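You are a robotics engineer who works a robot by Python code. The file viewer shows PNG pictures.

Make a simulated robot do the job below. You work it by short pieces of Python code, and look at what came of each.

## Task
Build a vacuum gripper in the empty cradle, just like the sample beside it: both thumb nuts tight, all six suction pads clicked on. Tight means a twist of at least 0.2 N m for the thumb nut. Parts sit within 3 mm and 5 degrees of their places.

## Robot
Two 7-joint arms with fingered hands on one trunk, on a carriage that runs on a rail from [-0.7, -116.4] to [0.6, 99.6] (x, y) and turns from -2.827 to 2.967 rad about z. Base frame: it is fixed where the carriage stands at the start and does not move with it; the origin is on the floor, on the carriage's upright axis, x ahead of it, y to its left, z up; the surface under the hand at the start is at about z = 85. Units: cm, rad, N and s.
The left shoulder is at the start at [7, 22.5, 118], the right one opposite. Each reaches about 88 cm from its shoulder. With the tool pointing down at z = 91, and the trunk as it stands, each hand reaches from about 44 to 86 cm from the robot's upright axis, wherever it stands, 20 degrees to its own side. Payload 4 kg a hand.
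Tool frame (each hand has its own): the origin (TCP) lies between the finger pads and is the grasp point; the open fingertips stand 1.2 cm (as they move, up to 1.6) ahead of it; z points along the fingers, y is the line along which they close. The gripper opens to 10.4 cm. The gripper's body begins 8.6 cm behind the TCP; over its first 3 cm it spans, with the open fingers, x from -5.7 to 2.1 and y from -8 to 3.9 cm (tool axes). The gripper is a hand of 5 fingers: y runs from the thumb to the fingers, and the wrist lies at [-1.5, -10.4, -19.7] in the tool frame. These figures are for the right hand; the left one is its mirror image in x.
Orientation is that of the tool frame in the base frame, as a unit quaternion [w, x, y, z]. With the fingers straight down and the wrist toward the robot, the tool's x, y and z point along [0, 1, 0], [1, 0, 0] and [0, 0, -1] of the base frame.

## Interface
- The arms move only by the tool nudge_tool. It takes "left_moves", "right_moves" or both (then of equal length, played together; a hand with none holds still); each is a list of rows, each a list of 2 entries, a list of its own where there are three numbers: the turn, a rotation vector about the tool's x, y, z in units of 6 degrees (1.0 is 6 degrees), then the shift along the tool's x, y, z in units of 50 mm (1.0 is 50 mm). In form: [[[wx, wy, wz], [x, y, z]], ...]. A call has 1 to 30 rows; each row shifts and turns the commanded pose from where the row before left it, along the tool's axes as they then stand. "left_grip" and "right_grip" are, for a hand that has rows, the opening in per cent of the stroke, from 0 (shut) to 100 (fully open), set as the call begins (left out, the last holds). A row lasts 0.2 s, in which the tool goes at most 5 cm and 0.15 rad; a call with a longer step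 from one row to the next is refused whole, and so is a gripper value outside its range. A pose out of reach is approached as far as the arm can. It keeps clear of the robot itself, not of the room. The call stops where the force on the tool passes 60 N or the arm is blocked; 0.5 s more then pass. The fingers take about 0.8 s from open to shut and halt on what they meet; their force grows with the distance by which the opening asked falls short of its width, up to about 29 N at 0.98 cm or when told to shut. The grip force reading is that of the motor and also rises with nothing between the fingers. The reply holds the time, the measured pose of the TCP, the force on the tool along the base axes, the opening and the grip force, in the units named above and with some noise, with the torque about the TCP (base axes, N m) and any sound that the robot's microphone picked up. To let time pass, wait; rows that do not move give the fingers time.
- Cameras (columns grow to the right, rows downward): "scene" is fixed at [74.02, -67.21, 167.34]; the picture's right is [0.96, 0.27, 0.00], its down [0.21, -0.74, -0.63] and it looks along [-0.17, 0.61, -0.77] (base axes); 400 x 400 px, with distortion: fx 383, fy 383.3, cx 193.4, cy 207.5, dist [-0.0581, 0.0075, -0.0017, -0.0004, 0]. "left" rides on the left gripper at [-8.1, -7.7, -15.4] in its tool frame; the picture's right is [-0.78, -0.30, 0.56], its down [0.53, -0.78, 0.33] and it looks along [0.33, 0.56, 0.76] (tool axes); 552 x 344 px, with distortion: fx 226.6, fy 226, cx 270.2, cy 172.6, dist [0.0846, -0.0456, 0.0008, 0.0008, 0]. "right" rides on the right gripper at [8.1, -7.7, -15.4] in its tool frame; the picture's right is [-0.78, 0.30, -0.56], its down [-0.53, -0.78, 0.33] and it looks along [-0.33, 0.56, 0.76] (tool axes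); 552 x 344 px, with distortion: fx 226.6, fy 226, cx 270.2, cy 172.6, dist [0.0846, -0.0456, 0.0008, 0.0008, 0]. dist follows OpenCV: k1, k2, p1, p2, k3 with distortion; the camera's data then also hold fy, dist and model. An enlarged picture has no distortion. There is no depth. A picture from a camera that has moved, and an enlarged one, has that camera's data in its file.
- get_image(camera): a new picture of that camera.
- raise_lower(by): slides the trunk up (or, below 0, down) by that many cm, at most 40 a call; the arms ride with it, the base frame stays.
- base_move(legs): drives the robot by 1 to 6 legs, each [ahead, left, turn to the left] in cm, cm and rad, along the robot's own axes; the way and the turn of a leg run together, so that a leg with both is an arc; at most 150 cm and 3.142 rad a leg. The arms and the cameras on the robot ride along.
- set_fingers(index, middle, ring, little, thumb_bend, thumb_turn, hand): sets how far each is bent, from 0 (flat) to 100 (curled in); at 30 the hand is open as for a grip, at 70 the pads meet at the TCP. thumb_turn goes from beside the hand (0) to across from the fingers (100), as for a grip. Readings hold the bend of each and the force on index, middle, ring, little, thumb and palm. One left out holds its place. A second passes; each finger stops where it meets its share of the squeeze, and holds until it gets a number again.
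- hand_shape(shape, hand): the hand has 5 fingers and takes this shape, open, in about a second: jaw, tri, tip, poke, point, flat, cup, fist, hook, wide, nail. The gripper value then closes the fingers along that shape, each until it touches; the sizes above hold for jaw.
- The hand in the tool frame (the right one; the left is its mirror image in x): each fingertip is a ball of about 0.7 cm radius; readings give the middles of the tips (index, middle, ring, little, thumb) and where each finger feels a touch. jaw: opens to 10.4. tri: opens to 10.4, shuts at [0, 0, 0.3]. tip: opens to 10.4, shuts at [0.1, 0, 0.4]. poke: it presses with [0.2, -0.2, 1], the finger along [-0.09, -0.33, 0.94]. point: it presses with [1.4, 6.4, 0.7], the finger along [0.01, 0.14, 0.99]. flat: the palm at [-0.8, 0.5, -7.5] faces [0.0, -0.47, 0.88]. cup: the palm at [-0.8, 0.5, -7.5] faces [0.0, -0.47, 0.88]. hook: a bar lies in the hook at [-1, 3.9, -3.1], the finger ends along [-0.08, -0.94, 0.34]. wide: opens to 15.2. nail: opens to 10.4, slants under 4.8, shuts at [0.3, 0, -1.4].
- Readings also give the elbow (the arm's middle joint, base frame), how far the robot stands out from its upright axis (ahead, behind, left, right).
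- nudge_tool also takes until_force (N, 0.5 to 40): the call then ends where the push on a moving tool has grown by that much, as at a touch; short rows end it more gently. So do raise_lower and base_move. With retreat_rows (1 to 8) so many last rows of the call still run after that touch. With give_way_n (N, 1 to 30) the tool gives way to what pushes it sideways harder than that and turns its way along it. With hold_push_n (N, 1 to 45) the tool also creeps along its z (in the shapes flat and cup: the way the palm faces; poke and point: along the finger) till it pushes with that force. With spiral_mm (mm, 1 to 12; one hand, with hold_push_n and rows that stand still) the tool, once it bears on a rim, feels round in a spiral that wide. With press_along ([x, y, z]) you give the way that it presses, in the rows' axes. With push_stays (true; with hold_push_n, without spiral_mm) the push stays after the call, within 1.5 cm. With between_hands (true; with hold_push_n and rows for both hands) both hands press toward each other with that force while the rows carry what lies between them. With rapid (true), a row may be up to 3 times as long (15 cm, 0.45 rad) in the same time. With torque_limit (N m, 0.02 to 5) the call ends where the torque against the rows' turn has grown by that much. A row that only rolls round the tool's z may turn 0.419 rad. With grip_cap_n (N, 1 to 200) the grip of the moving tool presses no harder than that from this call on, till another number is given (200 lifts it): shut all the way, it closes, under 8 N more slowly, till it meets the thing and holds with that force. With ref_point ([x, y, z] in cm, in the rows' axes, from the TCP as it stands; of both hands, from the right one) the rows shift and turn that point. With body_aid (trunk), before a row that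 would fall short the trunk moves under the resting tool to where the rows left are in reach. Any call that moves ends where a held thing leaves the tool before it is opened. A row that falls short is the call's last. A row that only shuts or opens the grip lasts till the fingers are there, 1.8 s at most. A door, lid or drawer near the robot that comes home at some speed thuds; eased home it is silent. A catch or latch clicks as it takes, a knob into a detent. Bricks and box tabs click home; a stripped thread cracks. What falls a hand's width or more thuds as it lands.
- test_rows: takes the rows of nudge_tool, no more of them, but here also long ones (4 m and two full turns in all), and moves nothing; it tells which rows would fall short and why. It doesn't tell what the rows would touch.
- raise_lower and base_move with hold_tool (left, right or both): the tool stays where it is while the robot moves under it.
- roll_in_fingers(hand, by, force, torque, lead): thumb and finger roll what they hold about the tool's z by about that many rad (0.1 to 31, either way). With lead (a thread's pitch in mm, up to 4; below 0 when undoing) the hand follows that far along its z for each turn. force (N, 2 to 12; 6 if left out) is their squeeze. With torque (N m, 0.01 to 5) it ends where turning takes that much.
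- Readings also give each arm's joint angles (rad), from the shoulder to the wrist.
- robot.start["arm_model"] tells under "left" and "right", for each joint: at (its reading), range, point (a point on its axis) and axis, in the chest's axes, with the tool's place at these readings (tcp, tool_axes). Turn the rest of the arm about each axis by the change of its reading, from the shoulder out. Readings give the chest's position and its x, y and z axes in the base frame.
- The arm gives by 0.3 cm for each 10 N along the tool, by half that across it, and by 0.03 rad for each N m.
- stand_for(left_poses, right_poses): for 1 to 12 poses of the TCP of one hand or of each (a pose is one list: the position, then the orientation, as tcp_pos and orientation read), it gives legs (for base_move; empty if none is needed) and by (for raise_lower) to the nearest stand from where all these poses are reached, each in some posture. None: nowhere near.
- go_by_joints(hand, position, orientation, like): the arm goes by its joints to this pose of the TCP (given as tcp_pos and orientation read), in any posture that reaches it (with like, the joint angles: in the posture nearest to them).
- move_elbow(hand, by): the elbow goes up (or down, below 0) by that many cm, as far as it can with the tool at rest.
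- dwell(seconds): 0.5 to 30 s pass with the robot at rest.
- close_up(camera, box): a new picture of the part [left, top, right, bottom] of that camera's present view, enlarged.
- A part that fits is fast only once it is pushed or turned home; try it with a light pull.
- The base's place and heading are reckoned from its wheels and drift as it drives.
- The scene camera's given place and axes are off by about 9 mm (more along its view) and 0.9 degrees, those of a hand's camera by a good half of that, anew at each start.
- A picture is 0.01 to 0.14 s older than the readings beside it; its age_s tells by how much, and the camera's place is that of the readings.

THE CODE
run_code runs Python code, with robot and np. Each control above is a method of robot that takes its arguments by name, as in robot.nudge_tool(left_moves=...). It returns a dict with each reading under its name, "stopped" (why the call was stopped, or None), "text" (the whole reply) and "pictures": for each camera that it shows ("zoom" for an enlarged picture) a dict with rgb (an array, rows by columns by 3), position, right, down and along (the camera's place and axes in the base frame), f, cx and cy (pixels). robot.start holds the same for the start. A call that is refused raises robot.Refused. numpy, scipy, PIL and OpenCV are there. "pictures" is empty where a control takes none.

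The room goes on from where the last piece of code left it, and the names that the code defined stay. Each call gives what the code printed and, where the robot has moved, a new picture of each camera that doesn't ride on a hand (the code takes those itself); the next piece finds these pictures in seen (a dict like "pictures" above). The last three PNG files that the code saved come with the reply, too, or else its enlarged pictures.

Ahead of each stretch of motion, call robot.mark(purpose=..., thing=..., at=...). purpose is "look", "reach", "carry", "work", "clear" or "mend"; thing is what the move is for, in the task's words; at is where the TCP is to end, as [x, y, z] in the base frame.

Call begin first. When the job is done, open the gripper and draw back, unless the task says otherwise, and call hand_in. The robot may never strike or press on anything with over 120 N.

Request:
begin()

```text
The code runs in /workdir/runs/start0.
time_s: 0.0
left_tcp_pos: [60.47, 15.44, 108.56]
left_orientation: [0.0, 0.707, 0.707, 0.0]
left_wrist_force: [0.6, 0.4, -0.1]
left_ft_torque: [-0.05, 0.05, 0.02]
left_width: 10.39
left_gripper_force: 0.0
left_shape: jaw
left_bend: [30.0, 30.0, 30.0, 30.0, 30.0, 97.0]
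left_finger forces: [0.0, 0.0, 0.1, 0.0, 0.0, 0.0]
left_fingertips: [[-0.61, 5.79, 0.33], [1.11, 5.9, 0.43], [2.81, 6.02, 0.01], [4.2, 5.76, -1.89], [0.0, -5.95, 0.28]]
left_joint angles: [1.042, 0.281, -0.435, 1.78, 0.45, -2.007, 0.524]
left_elbow: [36.27, 31.03, 102.84]
right_tcp_pos: [54.91, -29.97, 118.23]
right_orientation: [-0.001, 0.707, 0.707, 0.0]
right_wrist_force: [0.0, 0.1, 0.4]
right_ft_torque: [0.03, 0.01, 0.01]
right_width: 10.38
right_gripper_force: 0.1
right_shape: jaw
right_bend: [30.0, 30.0, 30.0, 30.0, 30.0, 97.0]
right_finger forces: [0.0, 0.0, 0.1, 0.0, 0.0, 0.1]
right_fingertips: [[0.64, 5.81, 0.3], [-1.22, 5.89, 0.36], [-2.82, 5.9, 0.02], [-4.33, 5.77, -1.85], [0.03, -5.95, 0.15]]
right_joint angles: [1.471, 0.955, -0.785, 1.833, -1.934, 1.799, -2.47]
right_elbow: [27.63, -49.22, 117.3]
trunk travel left (down, up): [-67.5, 26.5]
robot x, y, heading: [0.21, -0.03, -0.003]
stands out: [68.2, 22.8, 121.6, 138.5]
chest position: [0.07, -0.02, 117.89]
chest axes: [[1.0, 0.0, 0.0], [0.0, 1.0, 0.0], [0.0, 0.0, 1.0]]
at 0 s; pictures: scene
```

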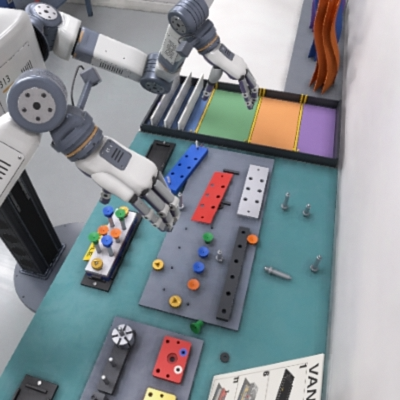

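```python
from PIL import Image
import cv2, json
print(robot.start.keys())
print(robot.start['arm_model'])
def save(p,name,scale=1):
    im=Image.fromarray(np.asarray(p['rgb']).astype(np.uint8))
    if scale!=1: im=im.resize((int(im.width*scale),int(im.height*scale)),Image.LANCZOS)
    im.save(name)
r=robot.close_up(camera='scene',box=[60,170,180,300])
print(r['text'])
z=r['pictures']['zoom']; print({k:v for k,v in z.items() if k!='rgb'}, z['rgb'].shape)
save(z,'a.png')
r=robot.get_image(camera='left'); L0=r['pictures']['left']; save(L0,'b.png',2)
r=robot.get_image(camera='right'); R0=r['pictures']['right']; save(R0,'c.png',2)
print({k:v for k,v in R0.items() if k!='rgb'})
```

```text
dict_keys(['stopped', 'text', 'time_s', 'left_tcp_pos', 'left_orientation', 'left_wrist_force', 'left_ft_torque', 'left_width', 'left_gripper_force', 'left_shape', 'left_bend', 'left_finger forces', 'left_fingertips', 'left_joint angles', 'left_elbow', 'right_tcp_pos', 'right_orientation', 'right_wrist_force', 'right_ft_torque', 'right_width', 'right_gripper_force', 'right_shape', 'right_bend', 'right_finger forces', 'right_fingertips', 'right_joint angles', 'right_elbow', 'trunk travel left (down, up)', 'robot x, y, heading', 'stands out', 'chest position', 'chest axes', 'pictures', 'arm_model'])
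{'left': {'at': [1.04266, 0.2803, -0.43406, 1.78093, 0.44977, -2.00765, 0.52342], 'range': [[-1.15192, 2.96706], [-0.40143, 2.56563], [-2.56563, 2.56563], [0.03491, 2.51327], [-2.86234, 2.86234], [-2.00713, 2.00713], [-3.00197, 3.00197]], 'point': [[7.0, 15.5, 0.0], [7.0, 22.5, 0.0], [15.46, 25.32, -4.94], [36.33, 31.1, -15.01], [42.0, 26.83, -7.36], [50.1, 16.97, 10.27], [53.41, 16.97, 5.87]], 'axis': [[0.0, -1.0, 0.0], [0.5039, 0.0, 0.8638], [-0.8301, -0.2766, 0.4842], [0.0049, -0.8719, -0.4897], [-0.3722, 0.453, -0.8101], [-0.3992, -0.8661, -0.3009], [-0.6017, -0.0002, 0.7987]], 'slides': [False, False, False, False, False, False, False], 'tcp': [60.54, 15.48, -9.46], 'tool_axes': [[-0.0002, 1.0, 0.0001], [1.0, 0.0002, -0.0001], [-0.0001, 0.0001, -1.0]]}, 'right': {'at': [1.47149, 0.95435, -0.78557, 1.83294, -1.93313, 1.79856, -2.46964], 'range': [[-1.15192, 2.96706], [-0.40143, 2.56563], [-2.56563, 2.56563], [0.03491, 2.51327], [-2.86234, 2.86234], [-2.00713, 2.00713], [-3.00197, 3.00197]], 'point': [[7.0, -15.5, 0.0], [7.0, -22.5, 0.0], [12.87, -30.82, -0.58], [27.85, -49.42, -0.65], [34.14, -44.58, 6.11], [44.43, -31.38, 20.02], [47.74, -31.38, 15.63]], 'axis': [[0.0, -1.0, 0.0], [-0.099, 0.0, -0.9951], [0.5754, -0.8159, -0.0573], [-0.504, -0.4088, 0.7609], [0.473, 0.6064, 0.6391], [-0.4972, 0.7826, -0.3746], [0.6018, 0.0, -0.7987]], 'slides': [False, False, False, False, False, False, False], 'tcp': [54.87, -29.88, 0.3], 'tool_axes': [[0.0, 1.0, 0.0], [1.0, 0.0, -0.0001], [-0.0001, 0.0, -1.0]]}}
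3.05 times; it has an f, cx and cy of its own
{'position': array([ 74.02, -67.21, 167.34]), 'right': array([0.9627, 0.2707, 0.    ]), 'down': array([ 0.2094, -0.7446, -0.6339]), 'along': array([-0.1716,  0.6102, -0.7734]), 'f': 1167.0, 'cx': 425.8, 'cy': 114.7, 'age_s': 0.085} (400, 400, 3)
{'position': array([ 47.14, -21.85, 133.63]), 'right': array([ 0.2963, -0.7761,  0.5565]), 'down': array([-0.7769, -0.5349, -0.3322]), 'along': array([ 0.5556, -0.3339, -0.7614]), 'f': 226.6, 'cx': 270.2, 'cy': 172.6, 'fy': 226.0, 'dist': array([ 0.0846, -0.0456,  0.0008,  0.0008,  0.    ]), 'model': 'radial', 'age_s': 0.032}
at 0 s; pictures: a.png, b.png, c.png
```

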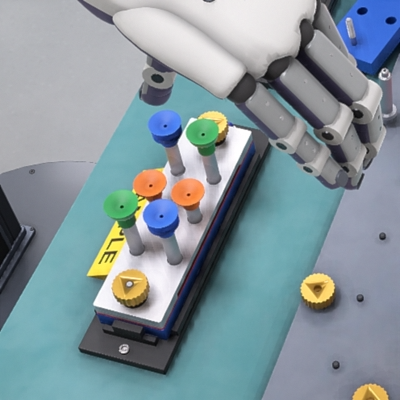

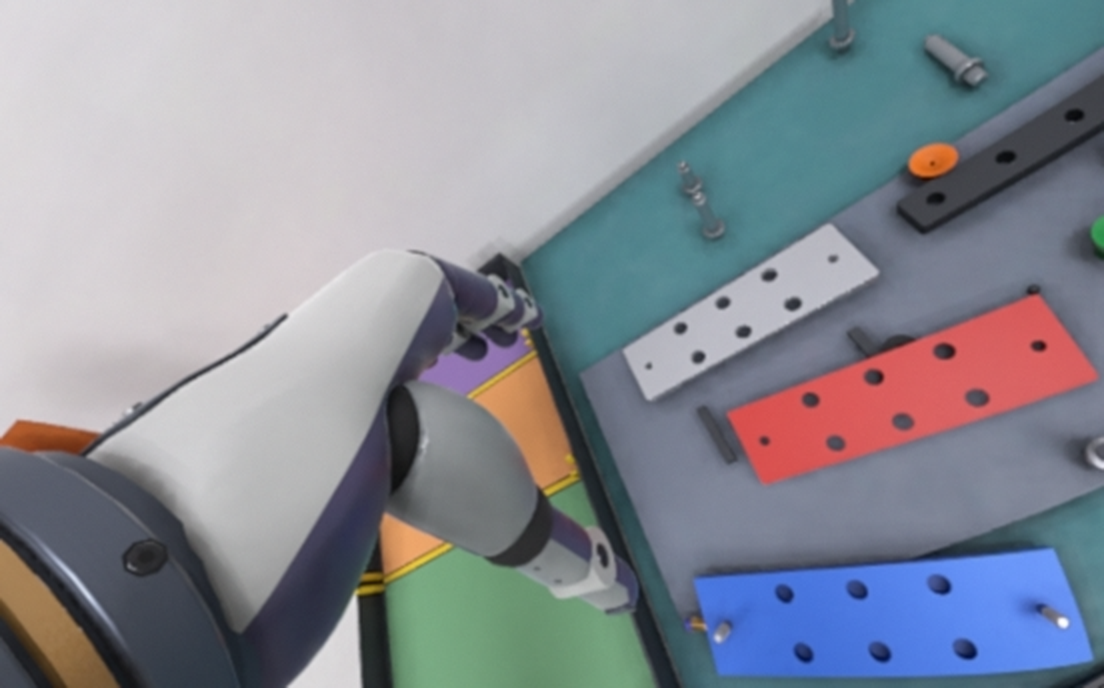

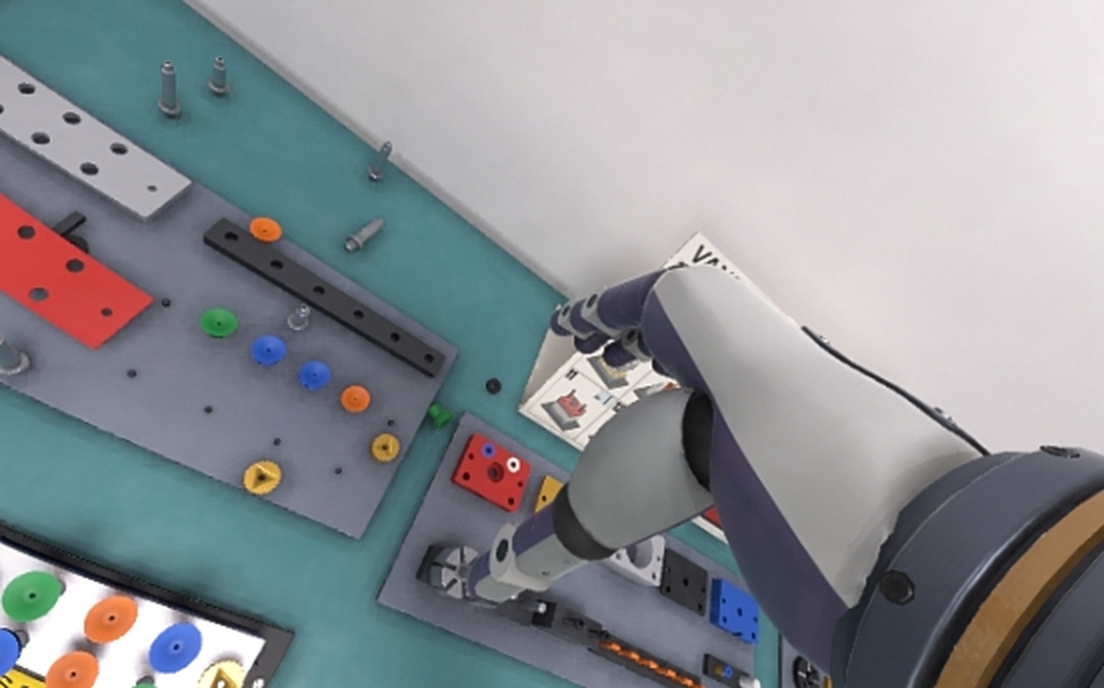

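```python
def zoom(cam,box,name=None,scale=2):
    r=robot.close_up(camera=cam,box=[int(b) for b in box]); z=r['pictures']['zoom']
    if name: save(z,name,scale)
    return z
Z={}
Z['s1']=zoom('scene',[75,200,150,295],'a.png',2.5)
Z['s2']=zoom('scene',[130,125,215,210],'b.png',2.5)
Z['s3']=zoom('scene',[180,150,280,250],'c.png',2.5)
```

```text
at 0 s; pictures: a.png, b.png, c.png
```

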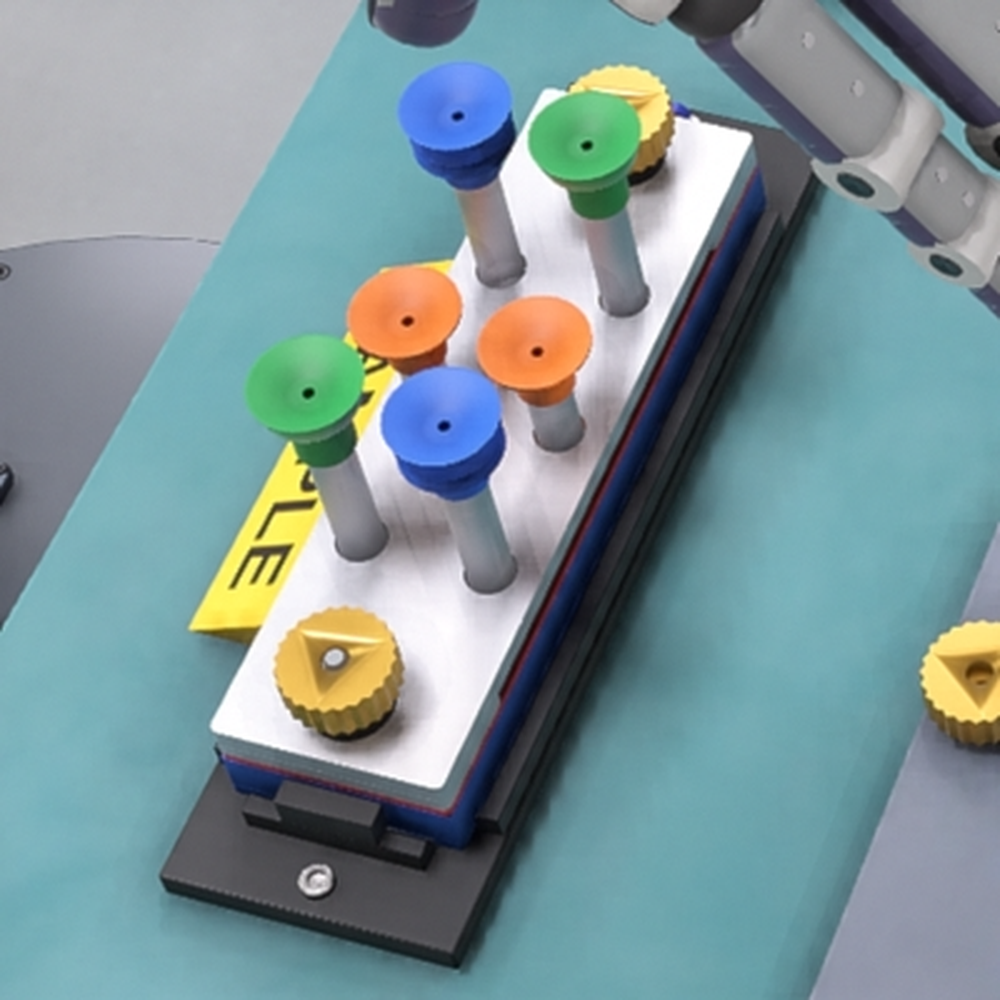

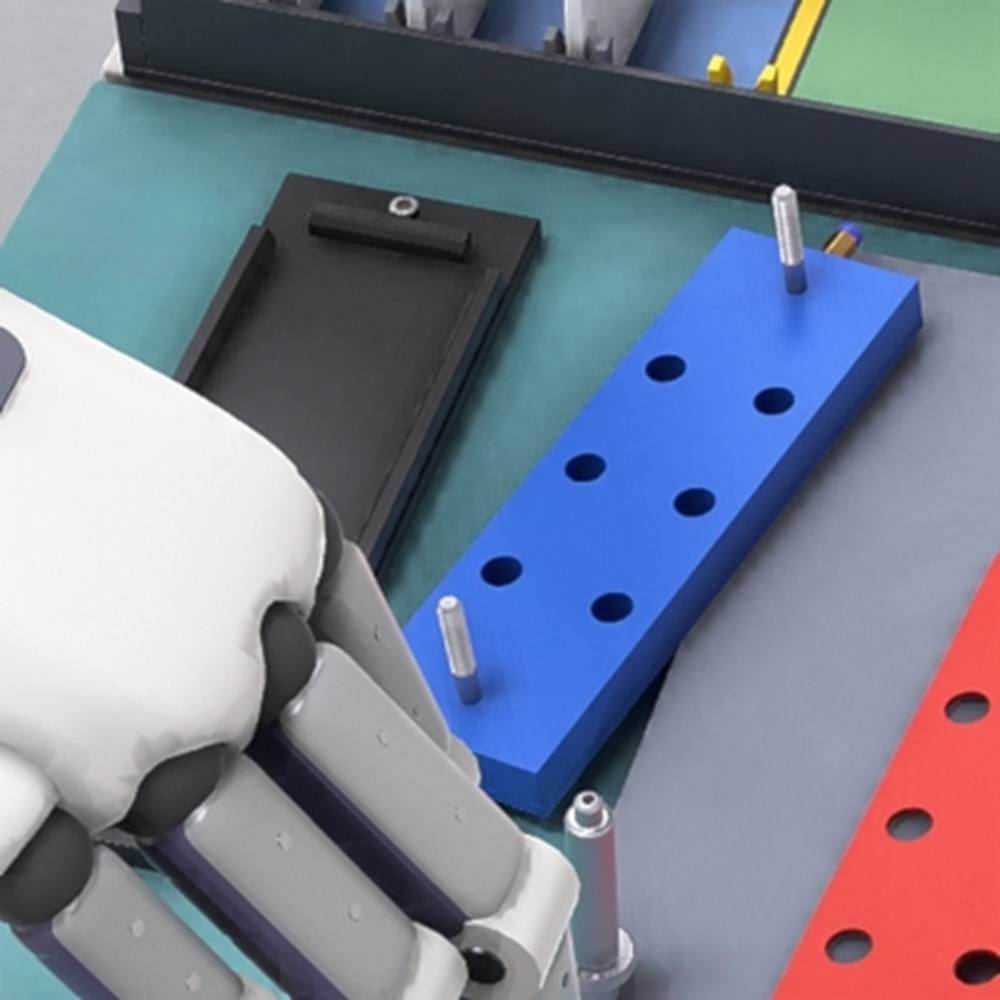

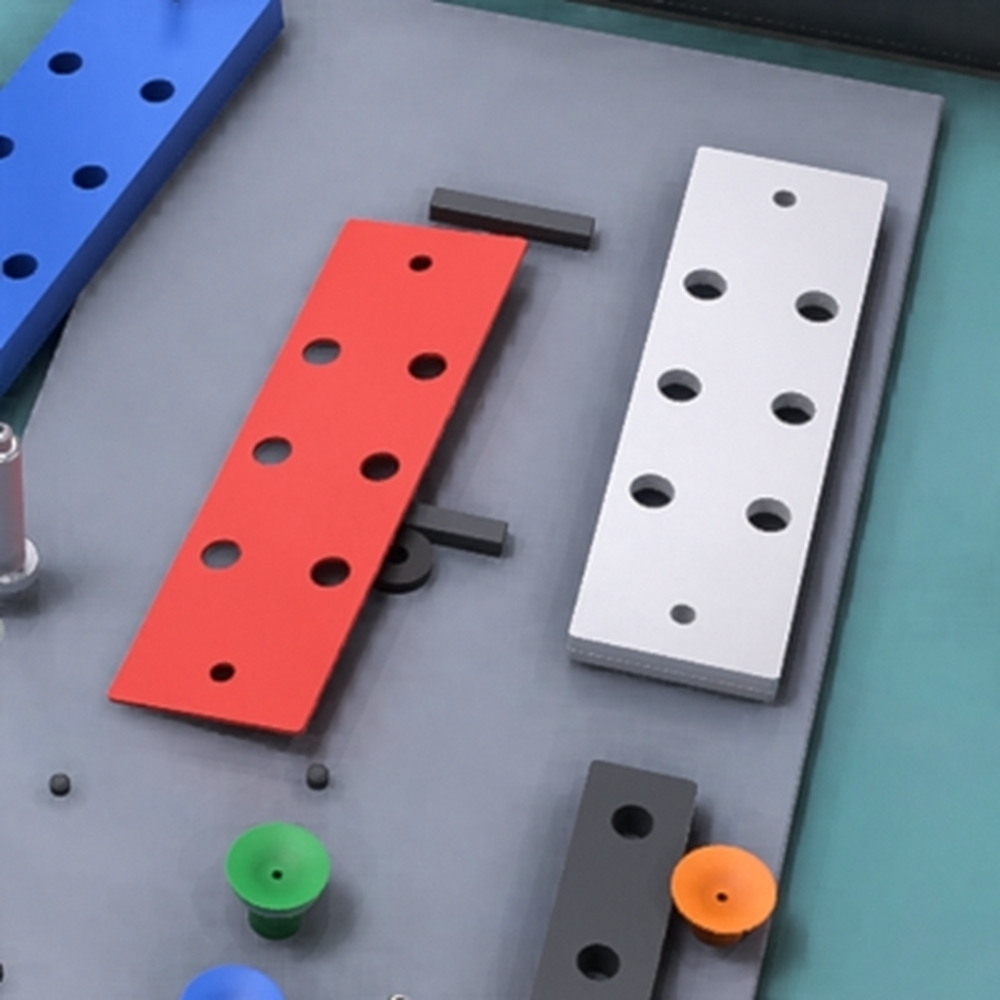

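```python
Z['s4']=zoom('scene',[140,225,260,345],'a.png',2.5)
Z['s5']=zoom('scene',[235,180,335,290],'b.png',2.5)
Z['s6']=zoom('scene',[200,330,330,400],'c.png',2.5)
```

```text
at 0 s; pictures: a.png, b.png, c.png
```

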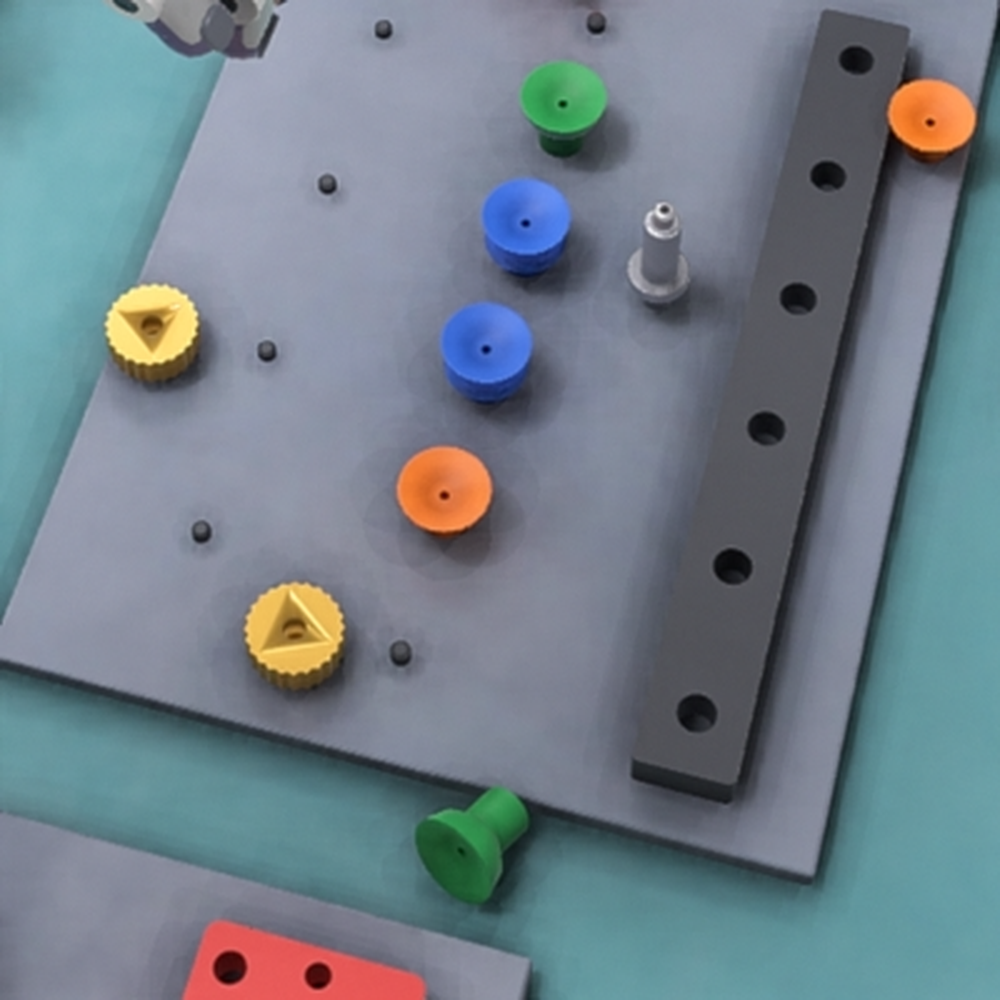

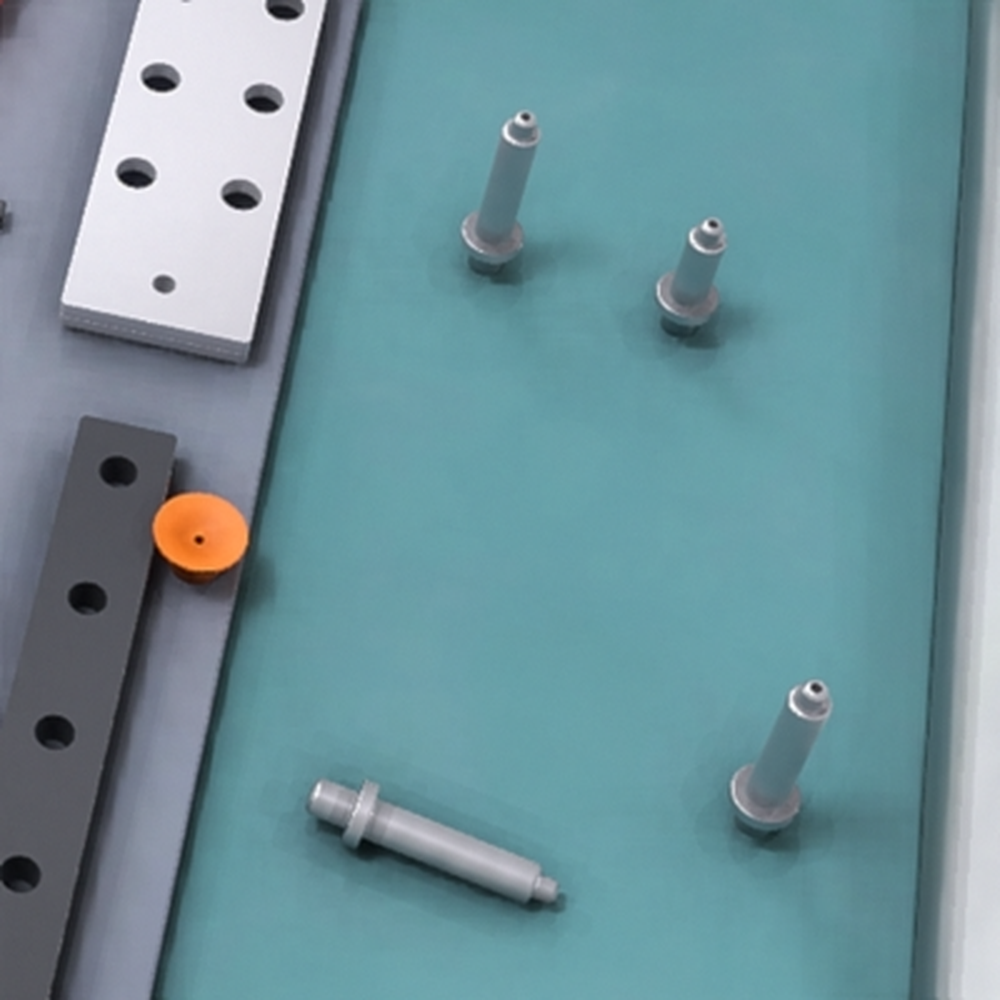

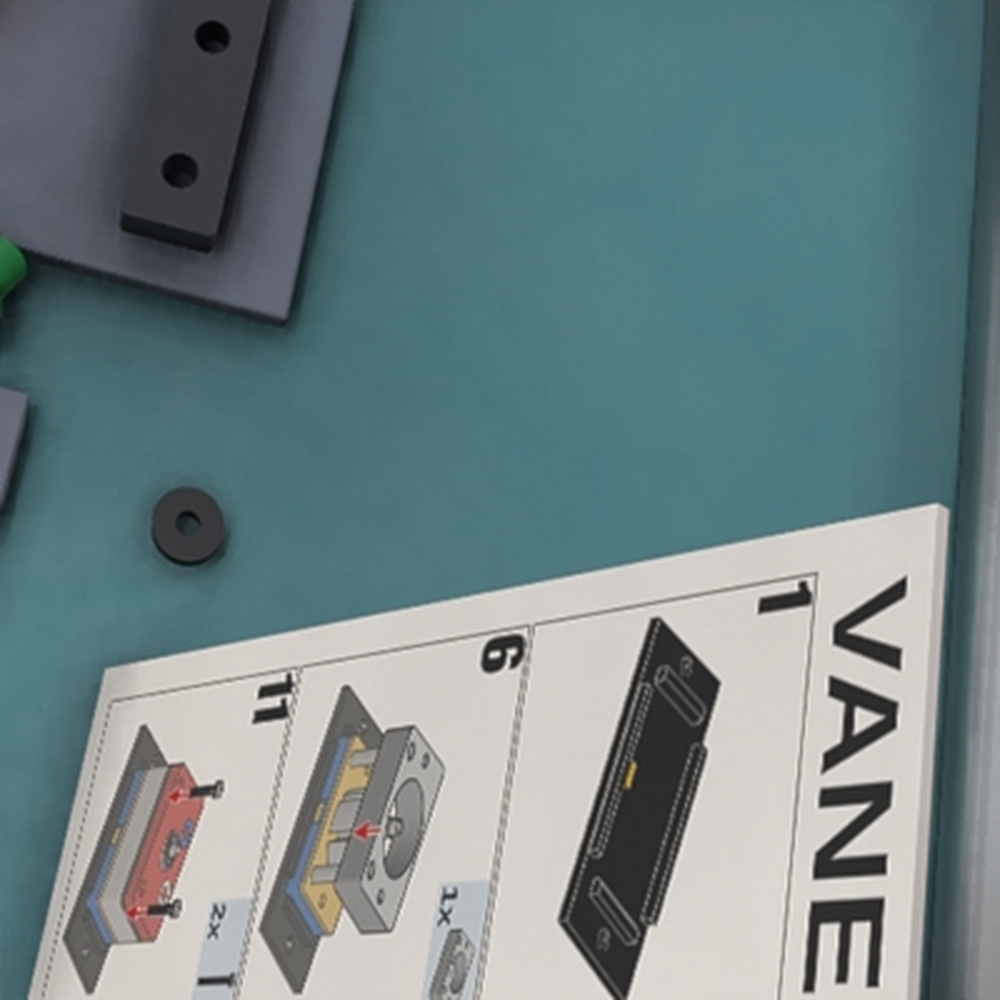

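```python
Z['r1']=zoom('right',[0,240,160,344],'a.png',2)
Z['s7']=zoom('scene',[78,235,138,295],'b.png',2.5)
Z['s8']=zoom('scene',[95,200,155,260],'c.png',2.5)
print(Z['r1']['rgb'].shape)
```

```text
(347, 552, 3)
at 0 s; pictures: a.png, b.png, c.png
```

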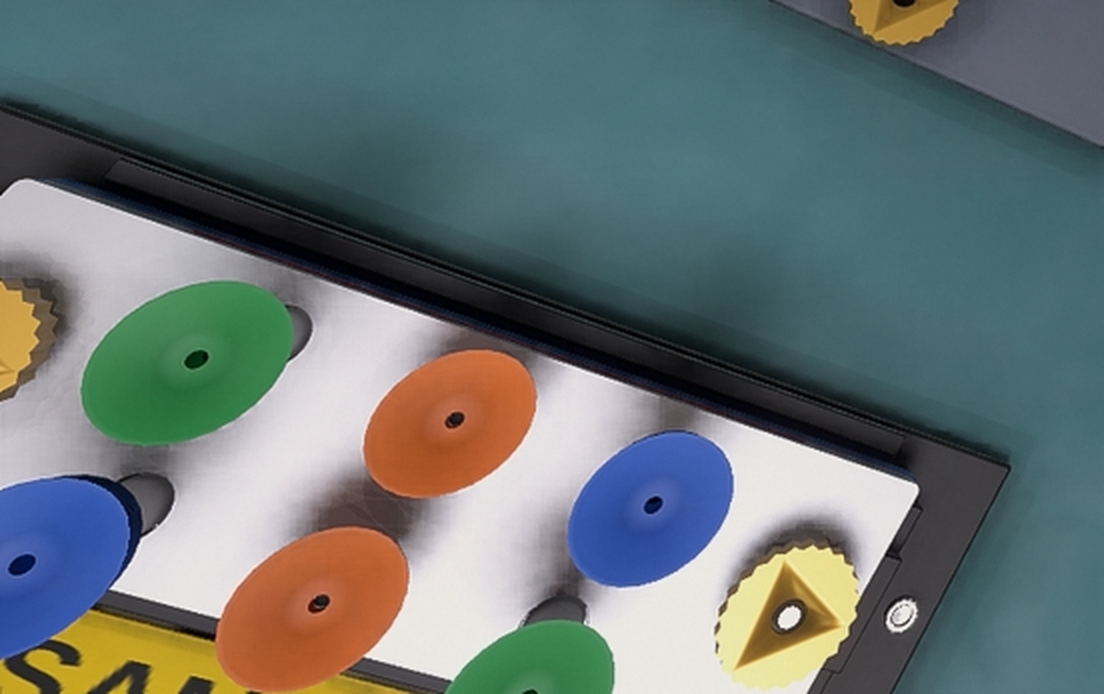

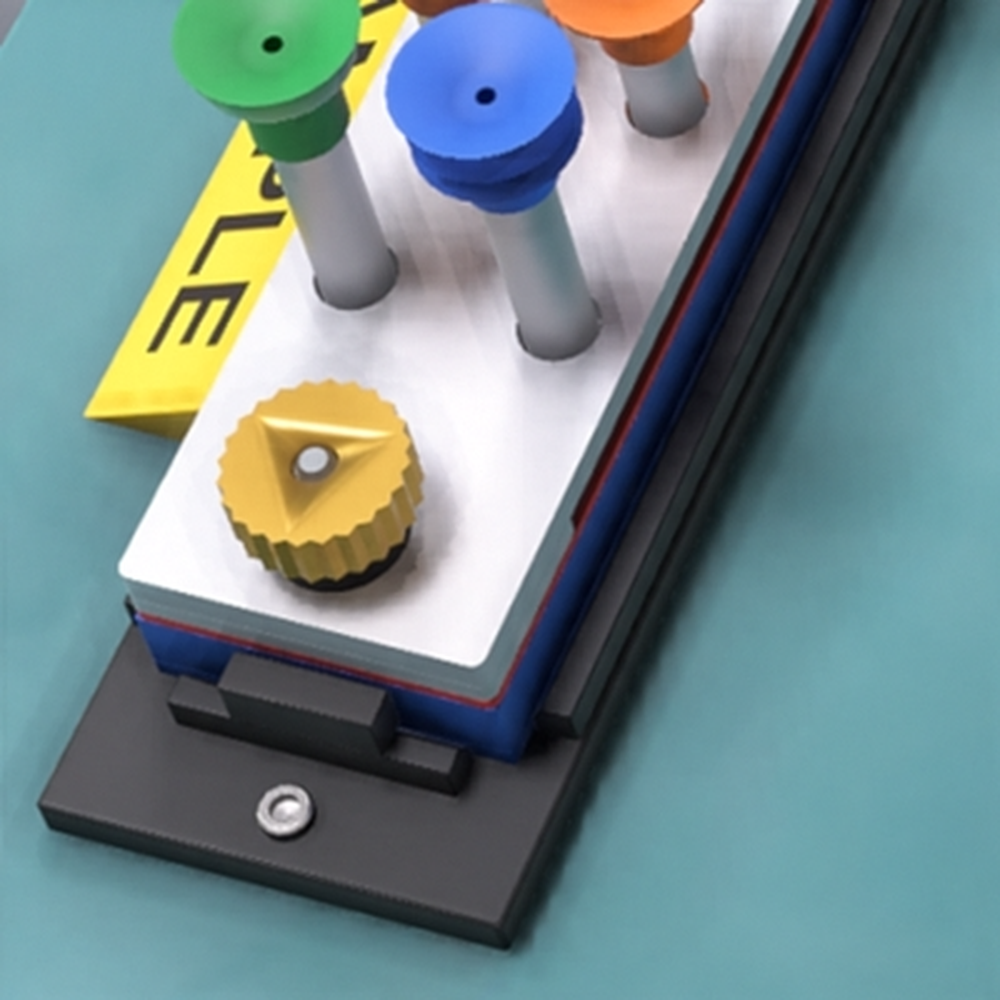

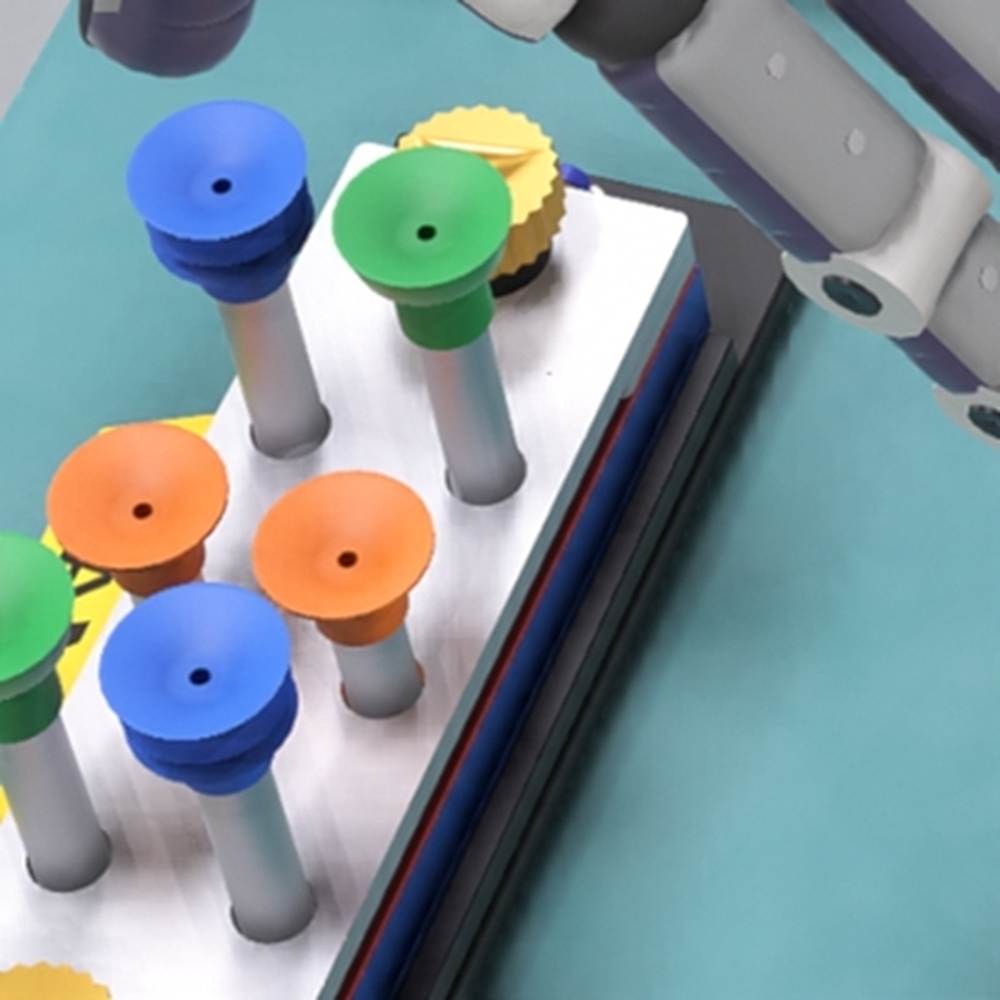

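```python
from scipy.spatial.transform import Rotation as Rot
from scipy.optimize import least_squares
np.set_printoptions(precision=3,suppress=True,linewidth=150)
def q2R(q): return Rot.from_quat([q[1],q[2],q[3],q[0]]).as_matrix()
def R2q(R):
    q=Rot.from_matrix(R).as_quat(); return [q[3],q[0],q[1],q[2]]
def camR(p):
    M=np.array([p['right'],p['down'],p['along']],float).T
    u,s,vt=np.linalg.svd(M); return u@vt
def ray_cam(p,uv):
    uv=np.array(uv,float).reshape(-1,1,2)
    K=np.array([[p['f'],0,p['cx']],[0,p.get('fy',p['f']),p['cy']],[0,0,1]],float)
    d=np.array(p.get('dist',np.zeros(5)),float)
    n=cv2.undistortPointsIter(uv,K,d,None,None,(3,50,1e-9)).reshape(-1,2)
    return np.c_[n,np.ones(len(n))]
def ray(p,uv):
    d=(camR(p)@ray_cam(p,uv).T).T; d/=np.linalg.norm(d,axis=1)[:,None]
    return np.array(p['position'],float),d[0]
def onz(p,uv,z):
    o,d=ray(p,uv); return o+d*(z-o[2])/d[2]
def tri(obs):
    A=np.zeros((3,3));b=np.zeros(3);rs=[]
    for p,uv in obs:
        o,d=ray(p,uv);M=np.eye(3)-np.outer(d,d);A+=M;b+=M@o;rs.append((o,M))
    X=np.linalg.solve(A,b)
    return X,[round(float(np.linalg.norm(M@(X-o))),2) for o,M in rs]
def proj(p,X):
    X=np.atleast_2d(np.array(X,float)); Xc=(X-np.array(p['position']))@camR(p)
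    K=np.array([[p['f'],0,p['cx']],[0,p.get('fy',p['f']),p['cy']],[0,0,1]],float)
    d=np.array(p.get('dist',np.zeros(5)),float)
    return cv2.projectPoints(Xc,np.zeros(3),np.zeros(3),K,d)[0].reshape(-1,2)
Z['l1']=zoom('left',[300,100,450,210],'a.png',2)
Z['l2']=zoom('left',[340,250,552,344],'b.png',2)
Z['l3']=zoom('left',[350,130,552,256],'c.png',2)
for k in ['l1','l2','l3']: print(Z[k]['rgb'].shape,{a:b for a,b in Z[k].items() if a!='rgb'})
print({a:b for a,b in L0.items() if a!='rgb'})
print(robot.start['left_tcp_pos'],robot.start['right_tcp_pos'])
```

```text
(347, 552, 3) {'position': array([ 52.96,   7.28, 123.93]), 'right': array([-0.296, -0.776, -0.556]), 'down': array([-0.777,  0.535, -0.333]), 'along': array([ 0.556,  0.334, -0.761]), 'f': 717.2, 'cx': -45.5, 'cy': 228.2, 'age_s': 0.024}
(347, 552, 3) {'position': array([ 52.96,   7.28, 123.93]), 'right': array([-0.296, -0.776, -0.556]), 'down': array([-0.777,  0.535, -0.333]), 'along': array([ 0.556,  0.334, -0.761]), 'f': 549.0, 'cx': -163.1, 'cy': -113.5, 'age_s': 0.024}
(347, 552, 3) {'position': array([ 52.96,   7.28, 123.93]), 'right': array([-0.296, -0.776, -0.556]), 'down': array([-0.777,  0.535, -0.333]), 'along': array([ 0.556,  0.334, -0.761]), 'f': 632.4, 'cx': -218.3, 'cy': 117.7, 'age_s': 0.024}
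{'position': array([ 52.96,   7.28, 123.93]), 'right': array([-0.296, -0.776, -0.556]), 'down': array([-0.777,  0.535, -0.333]), 'along': array([ 0.556,  0.334, -0.761]), 'f': 226.6, 'cx': 270.2, 'cy': 172.6, 'fy': 226.0, 'dist': array([ 0.085, -0.046,  0.001,  0.001,  0.   ]), 'model': 'radial', 'age_s': 0.024}
[60.47, 15.44, 108.56] [54.91, -29.97, 118.23]
at 0 s; pictures: a.png, b.png, c.png
```

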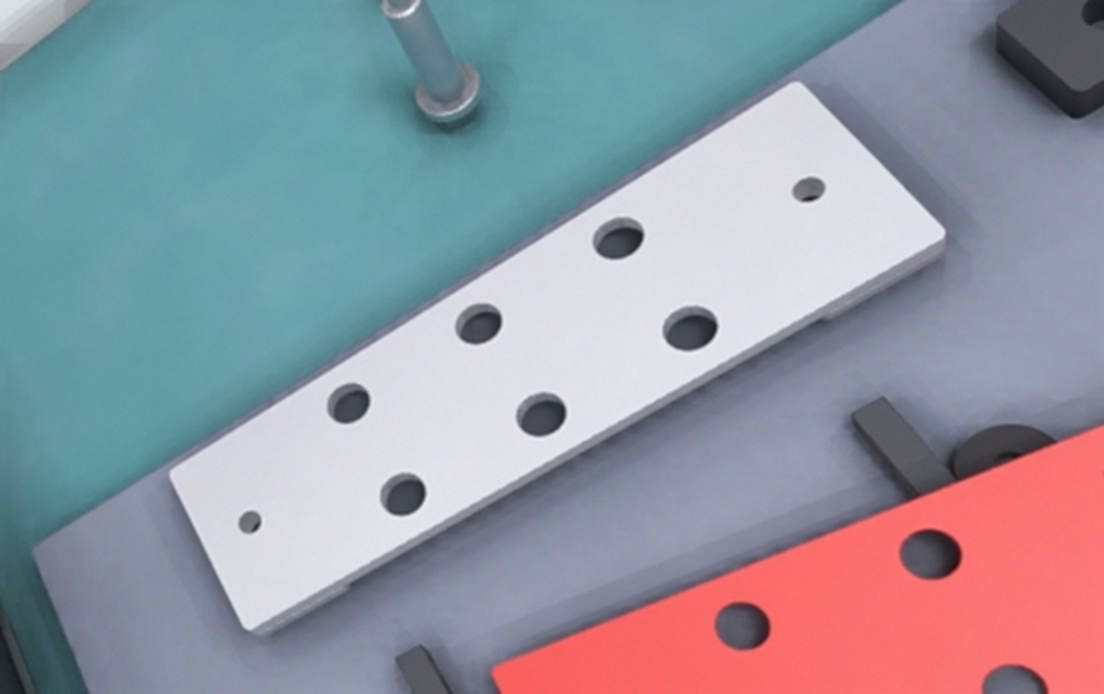

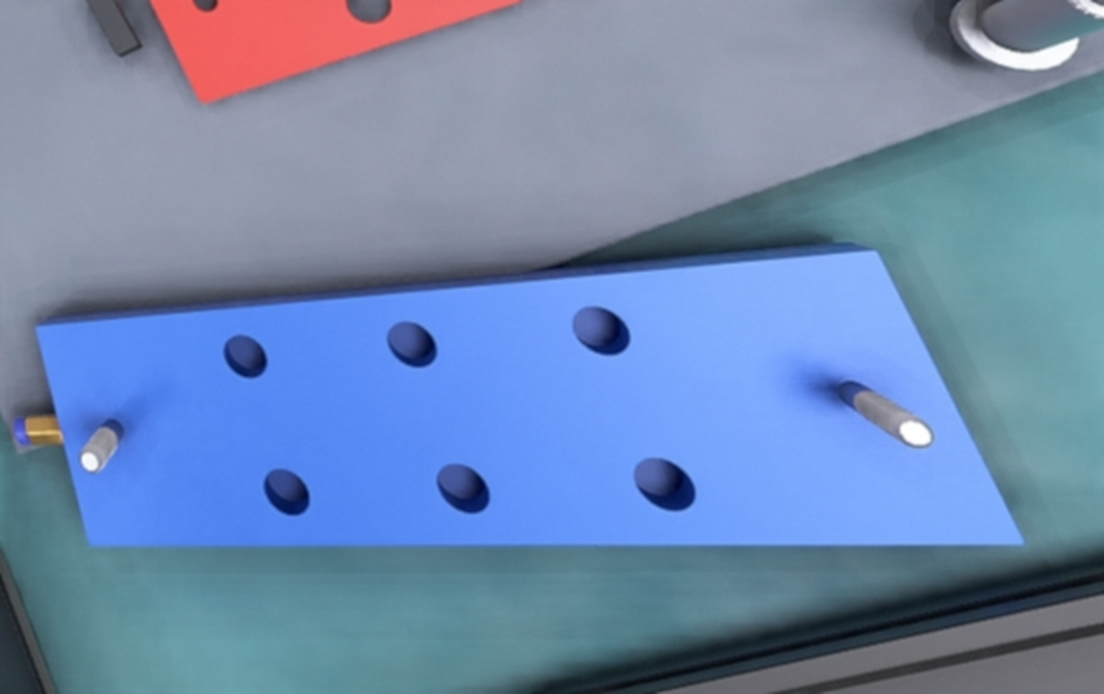

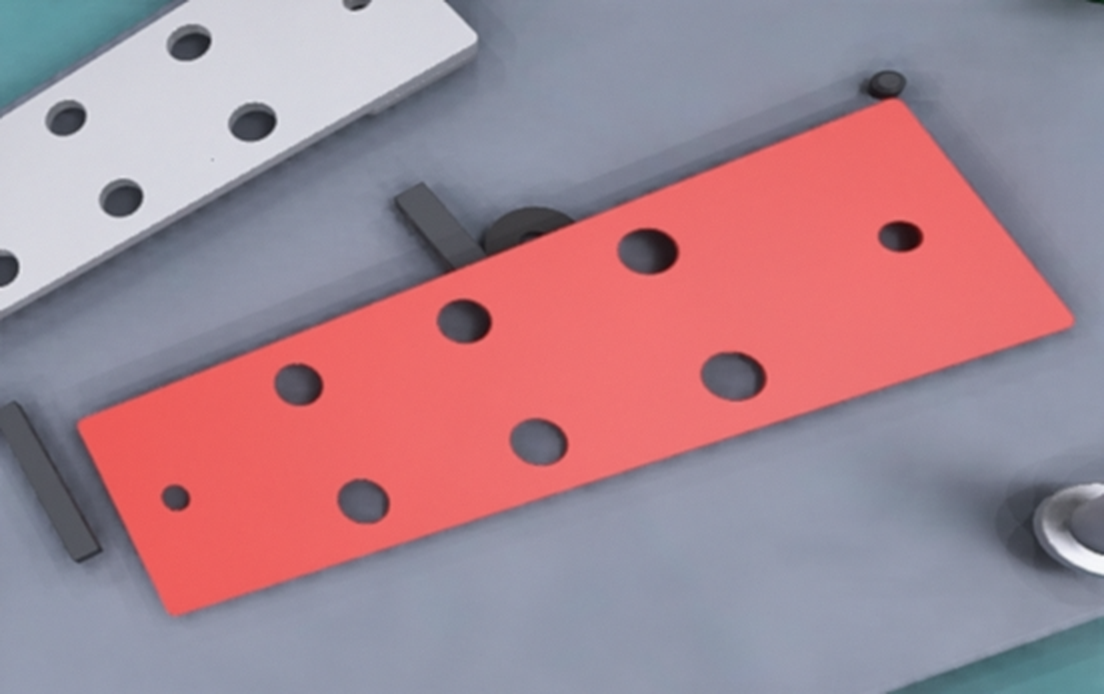

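```python
Z['r2']=zoom('right',[0,15,130,115],'a.png',2)
Z['r3']=zoom('right',[0,90,140,200],'b.png',2)
Z['r4']=zoom('right',[95,140,265,260],'c.png',2)
```

```text
at 0 s; pictures: a.png, b.png, c.png
```

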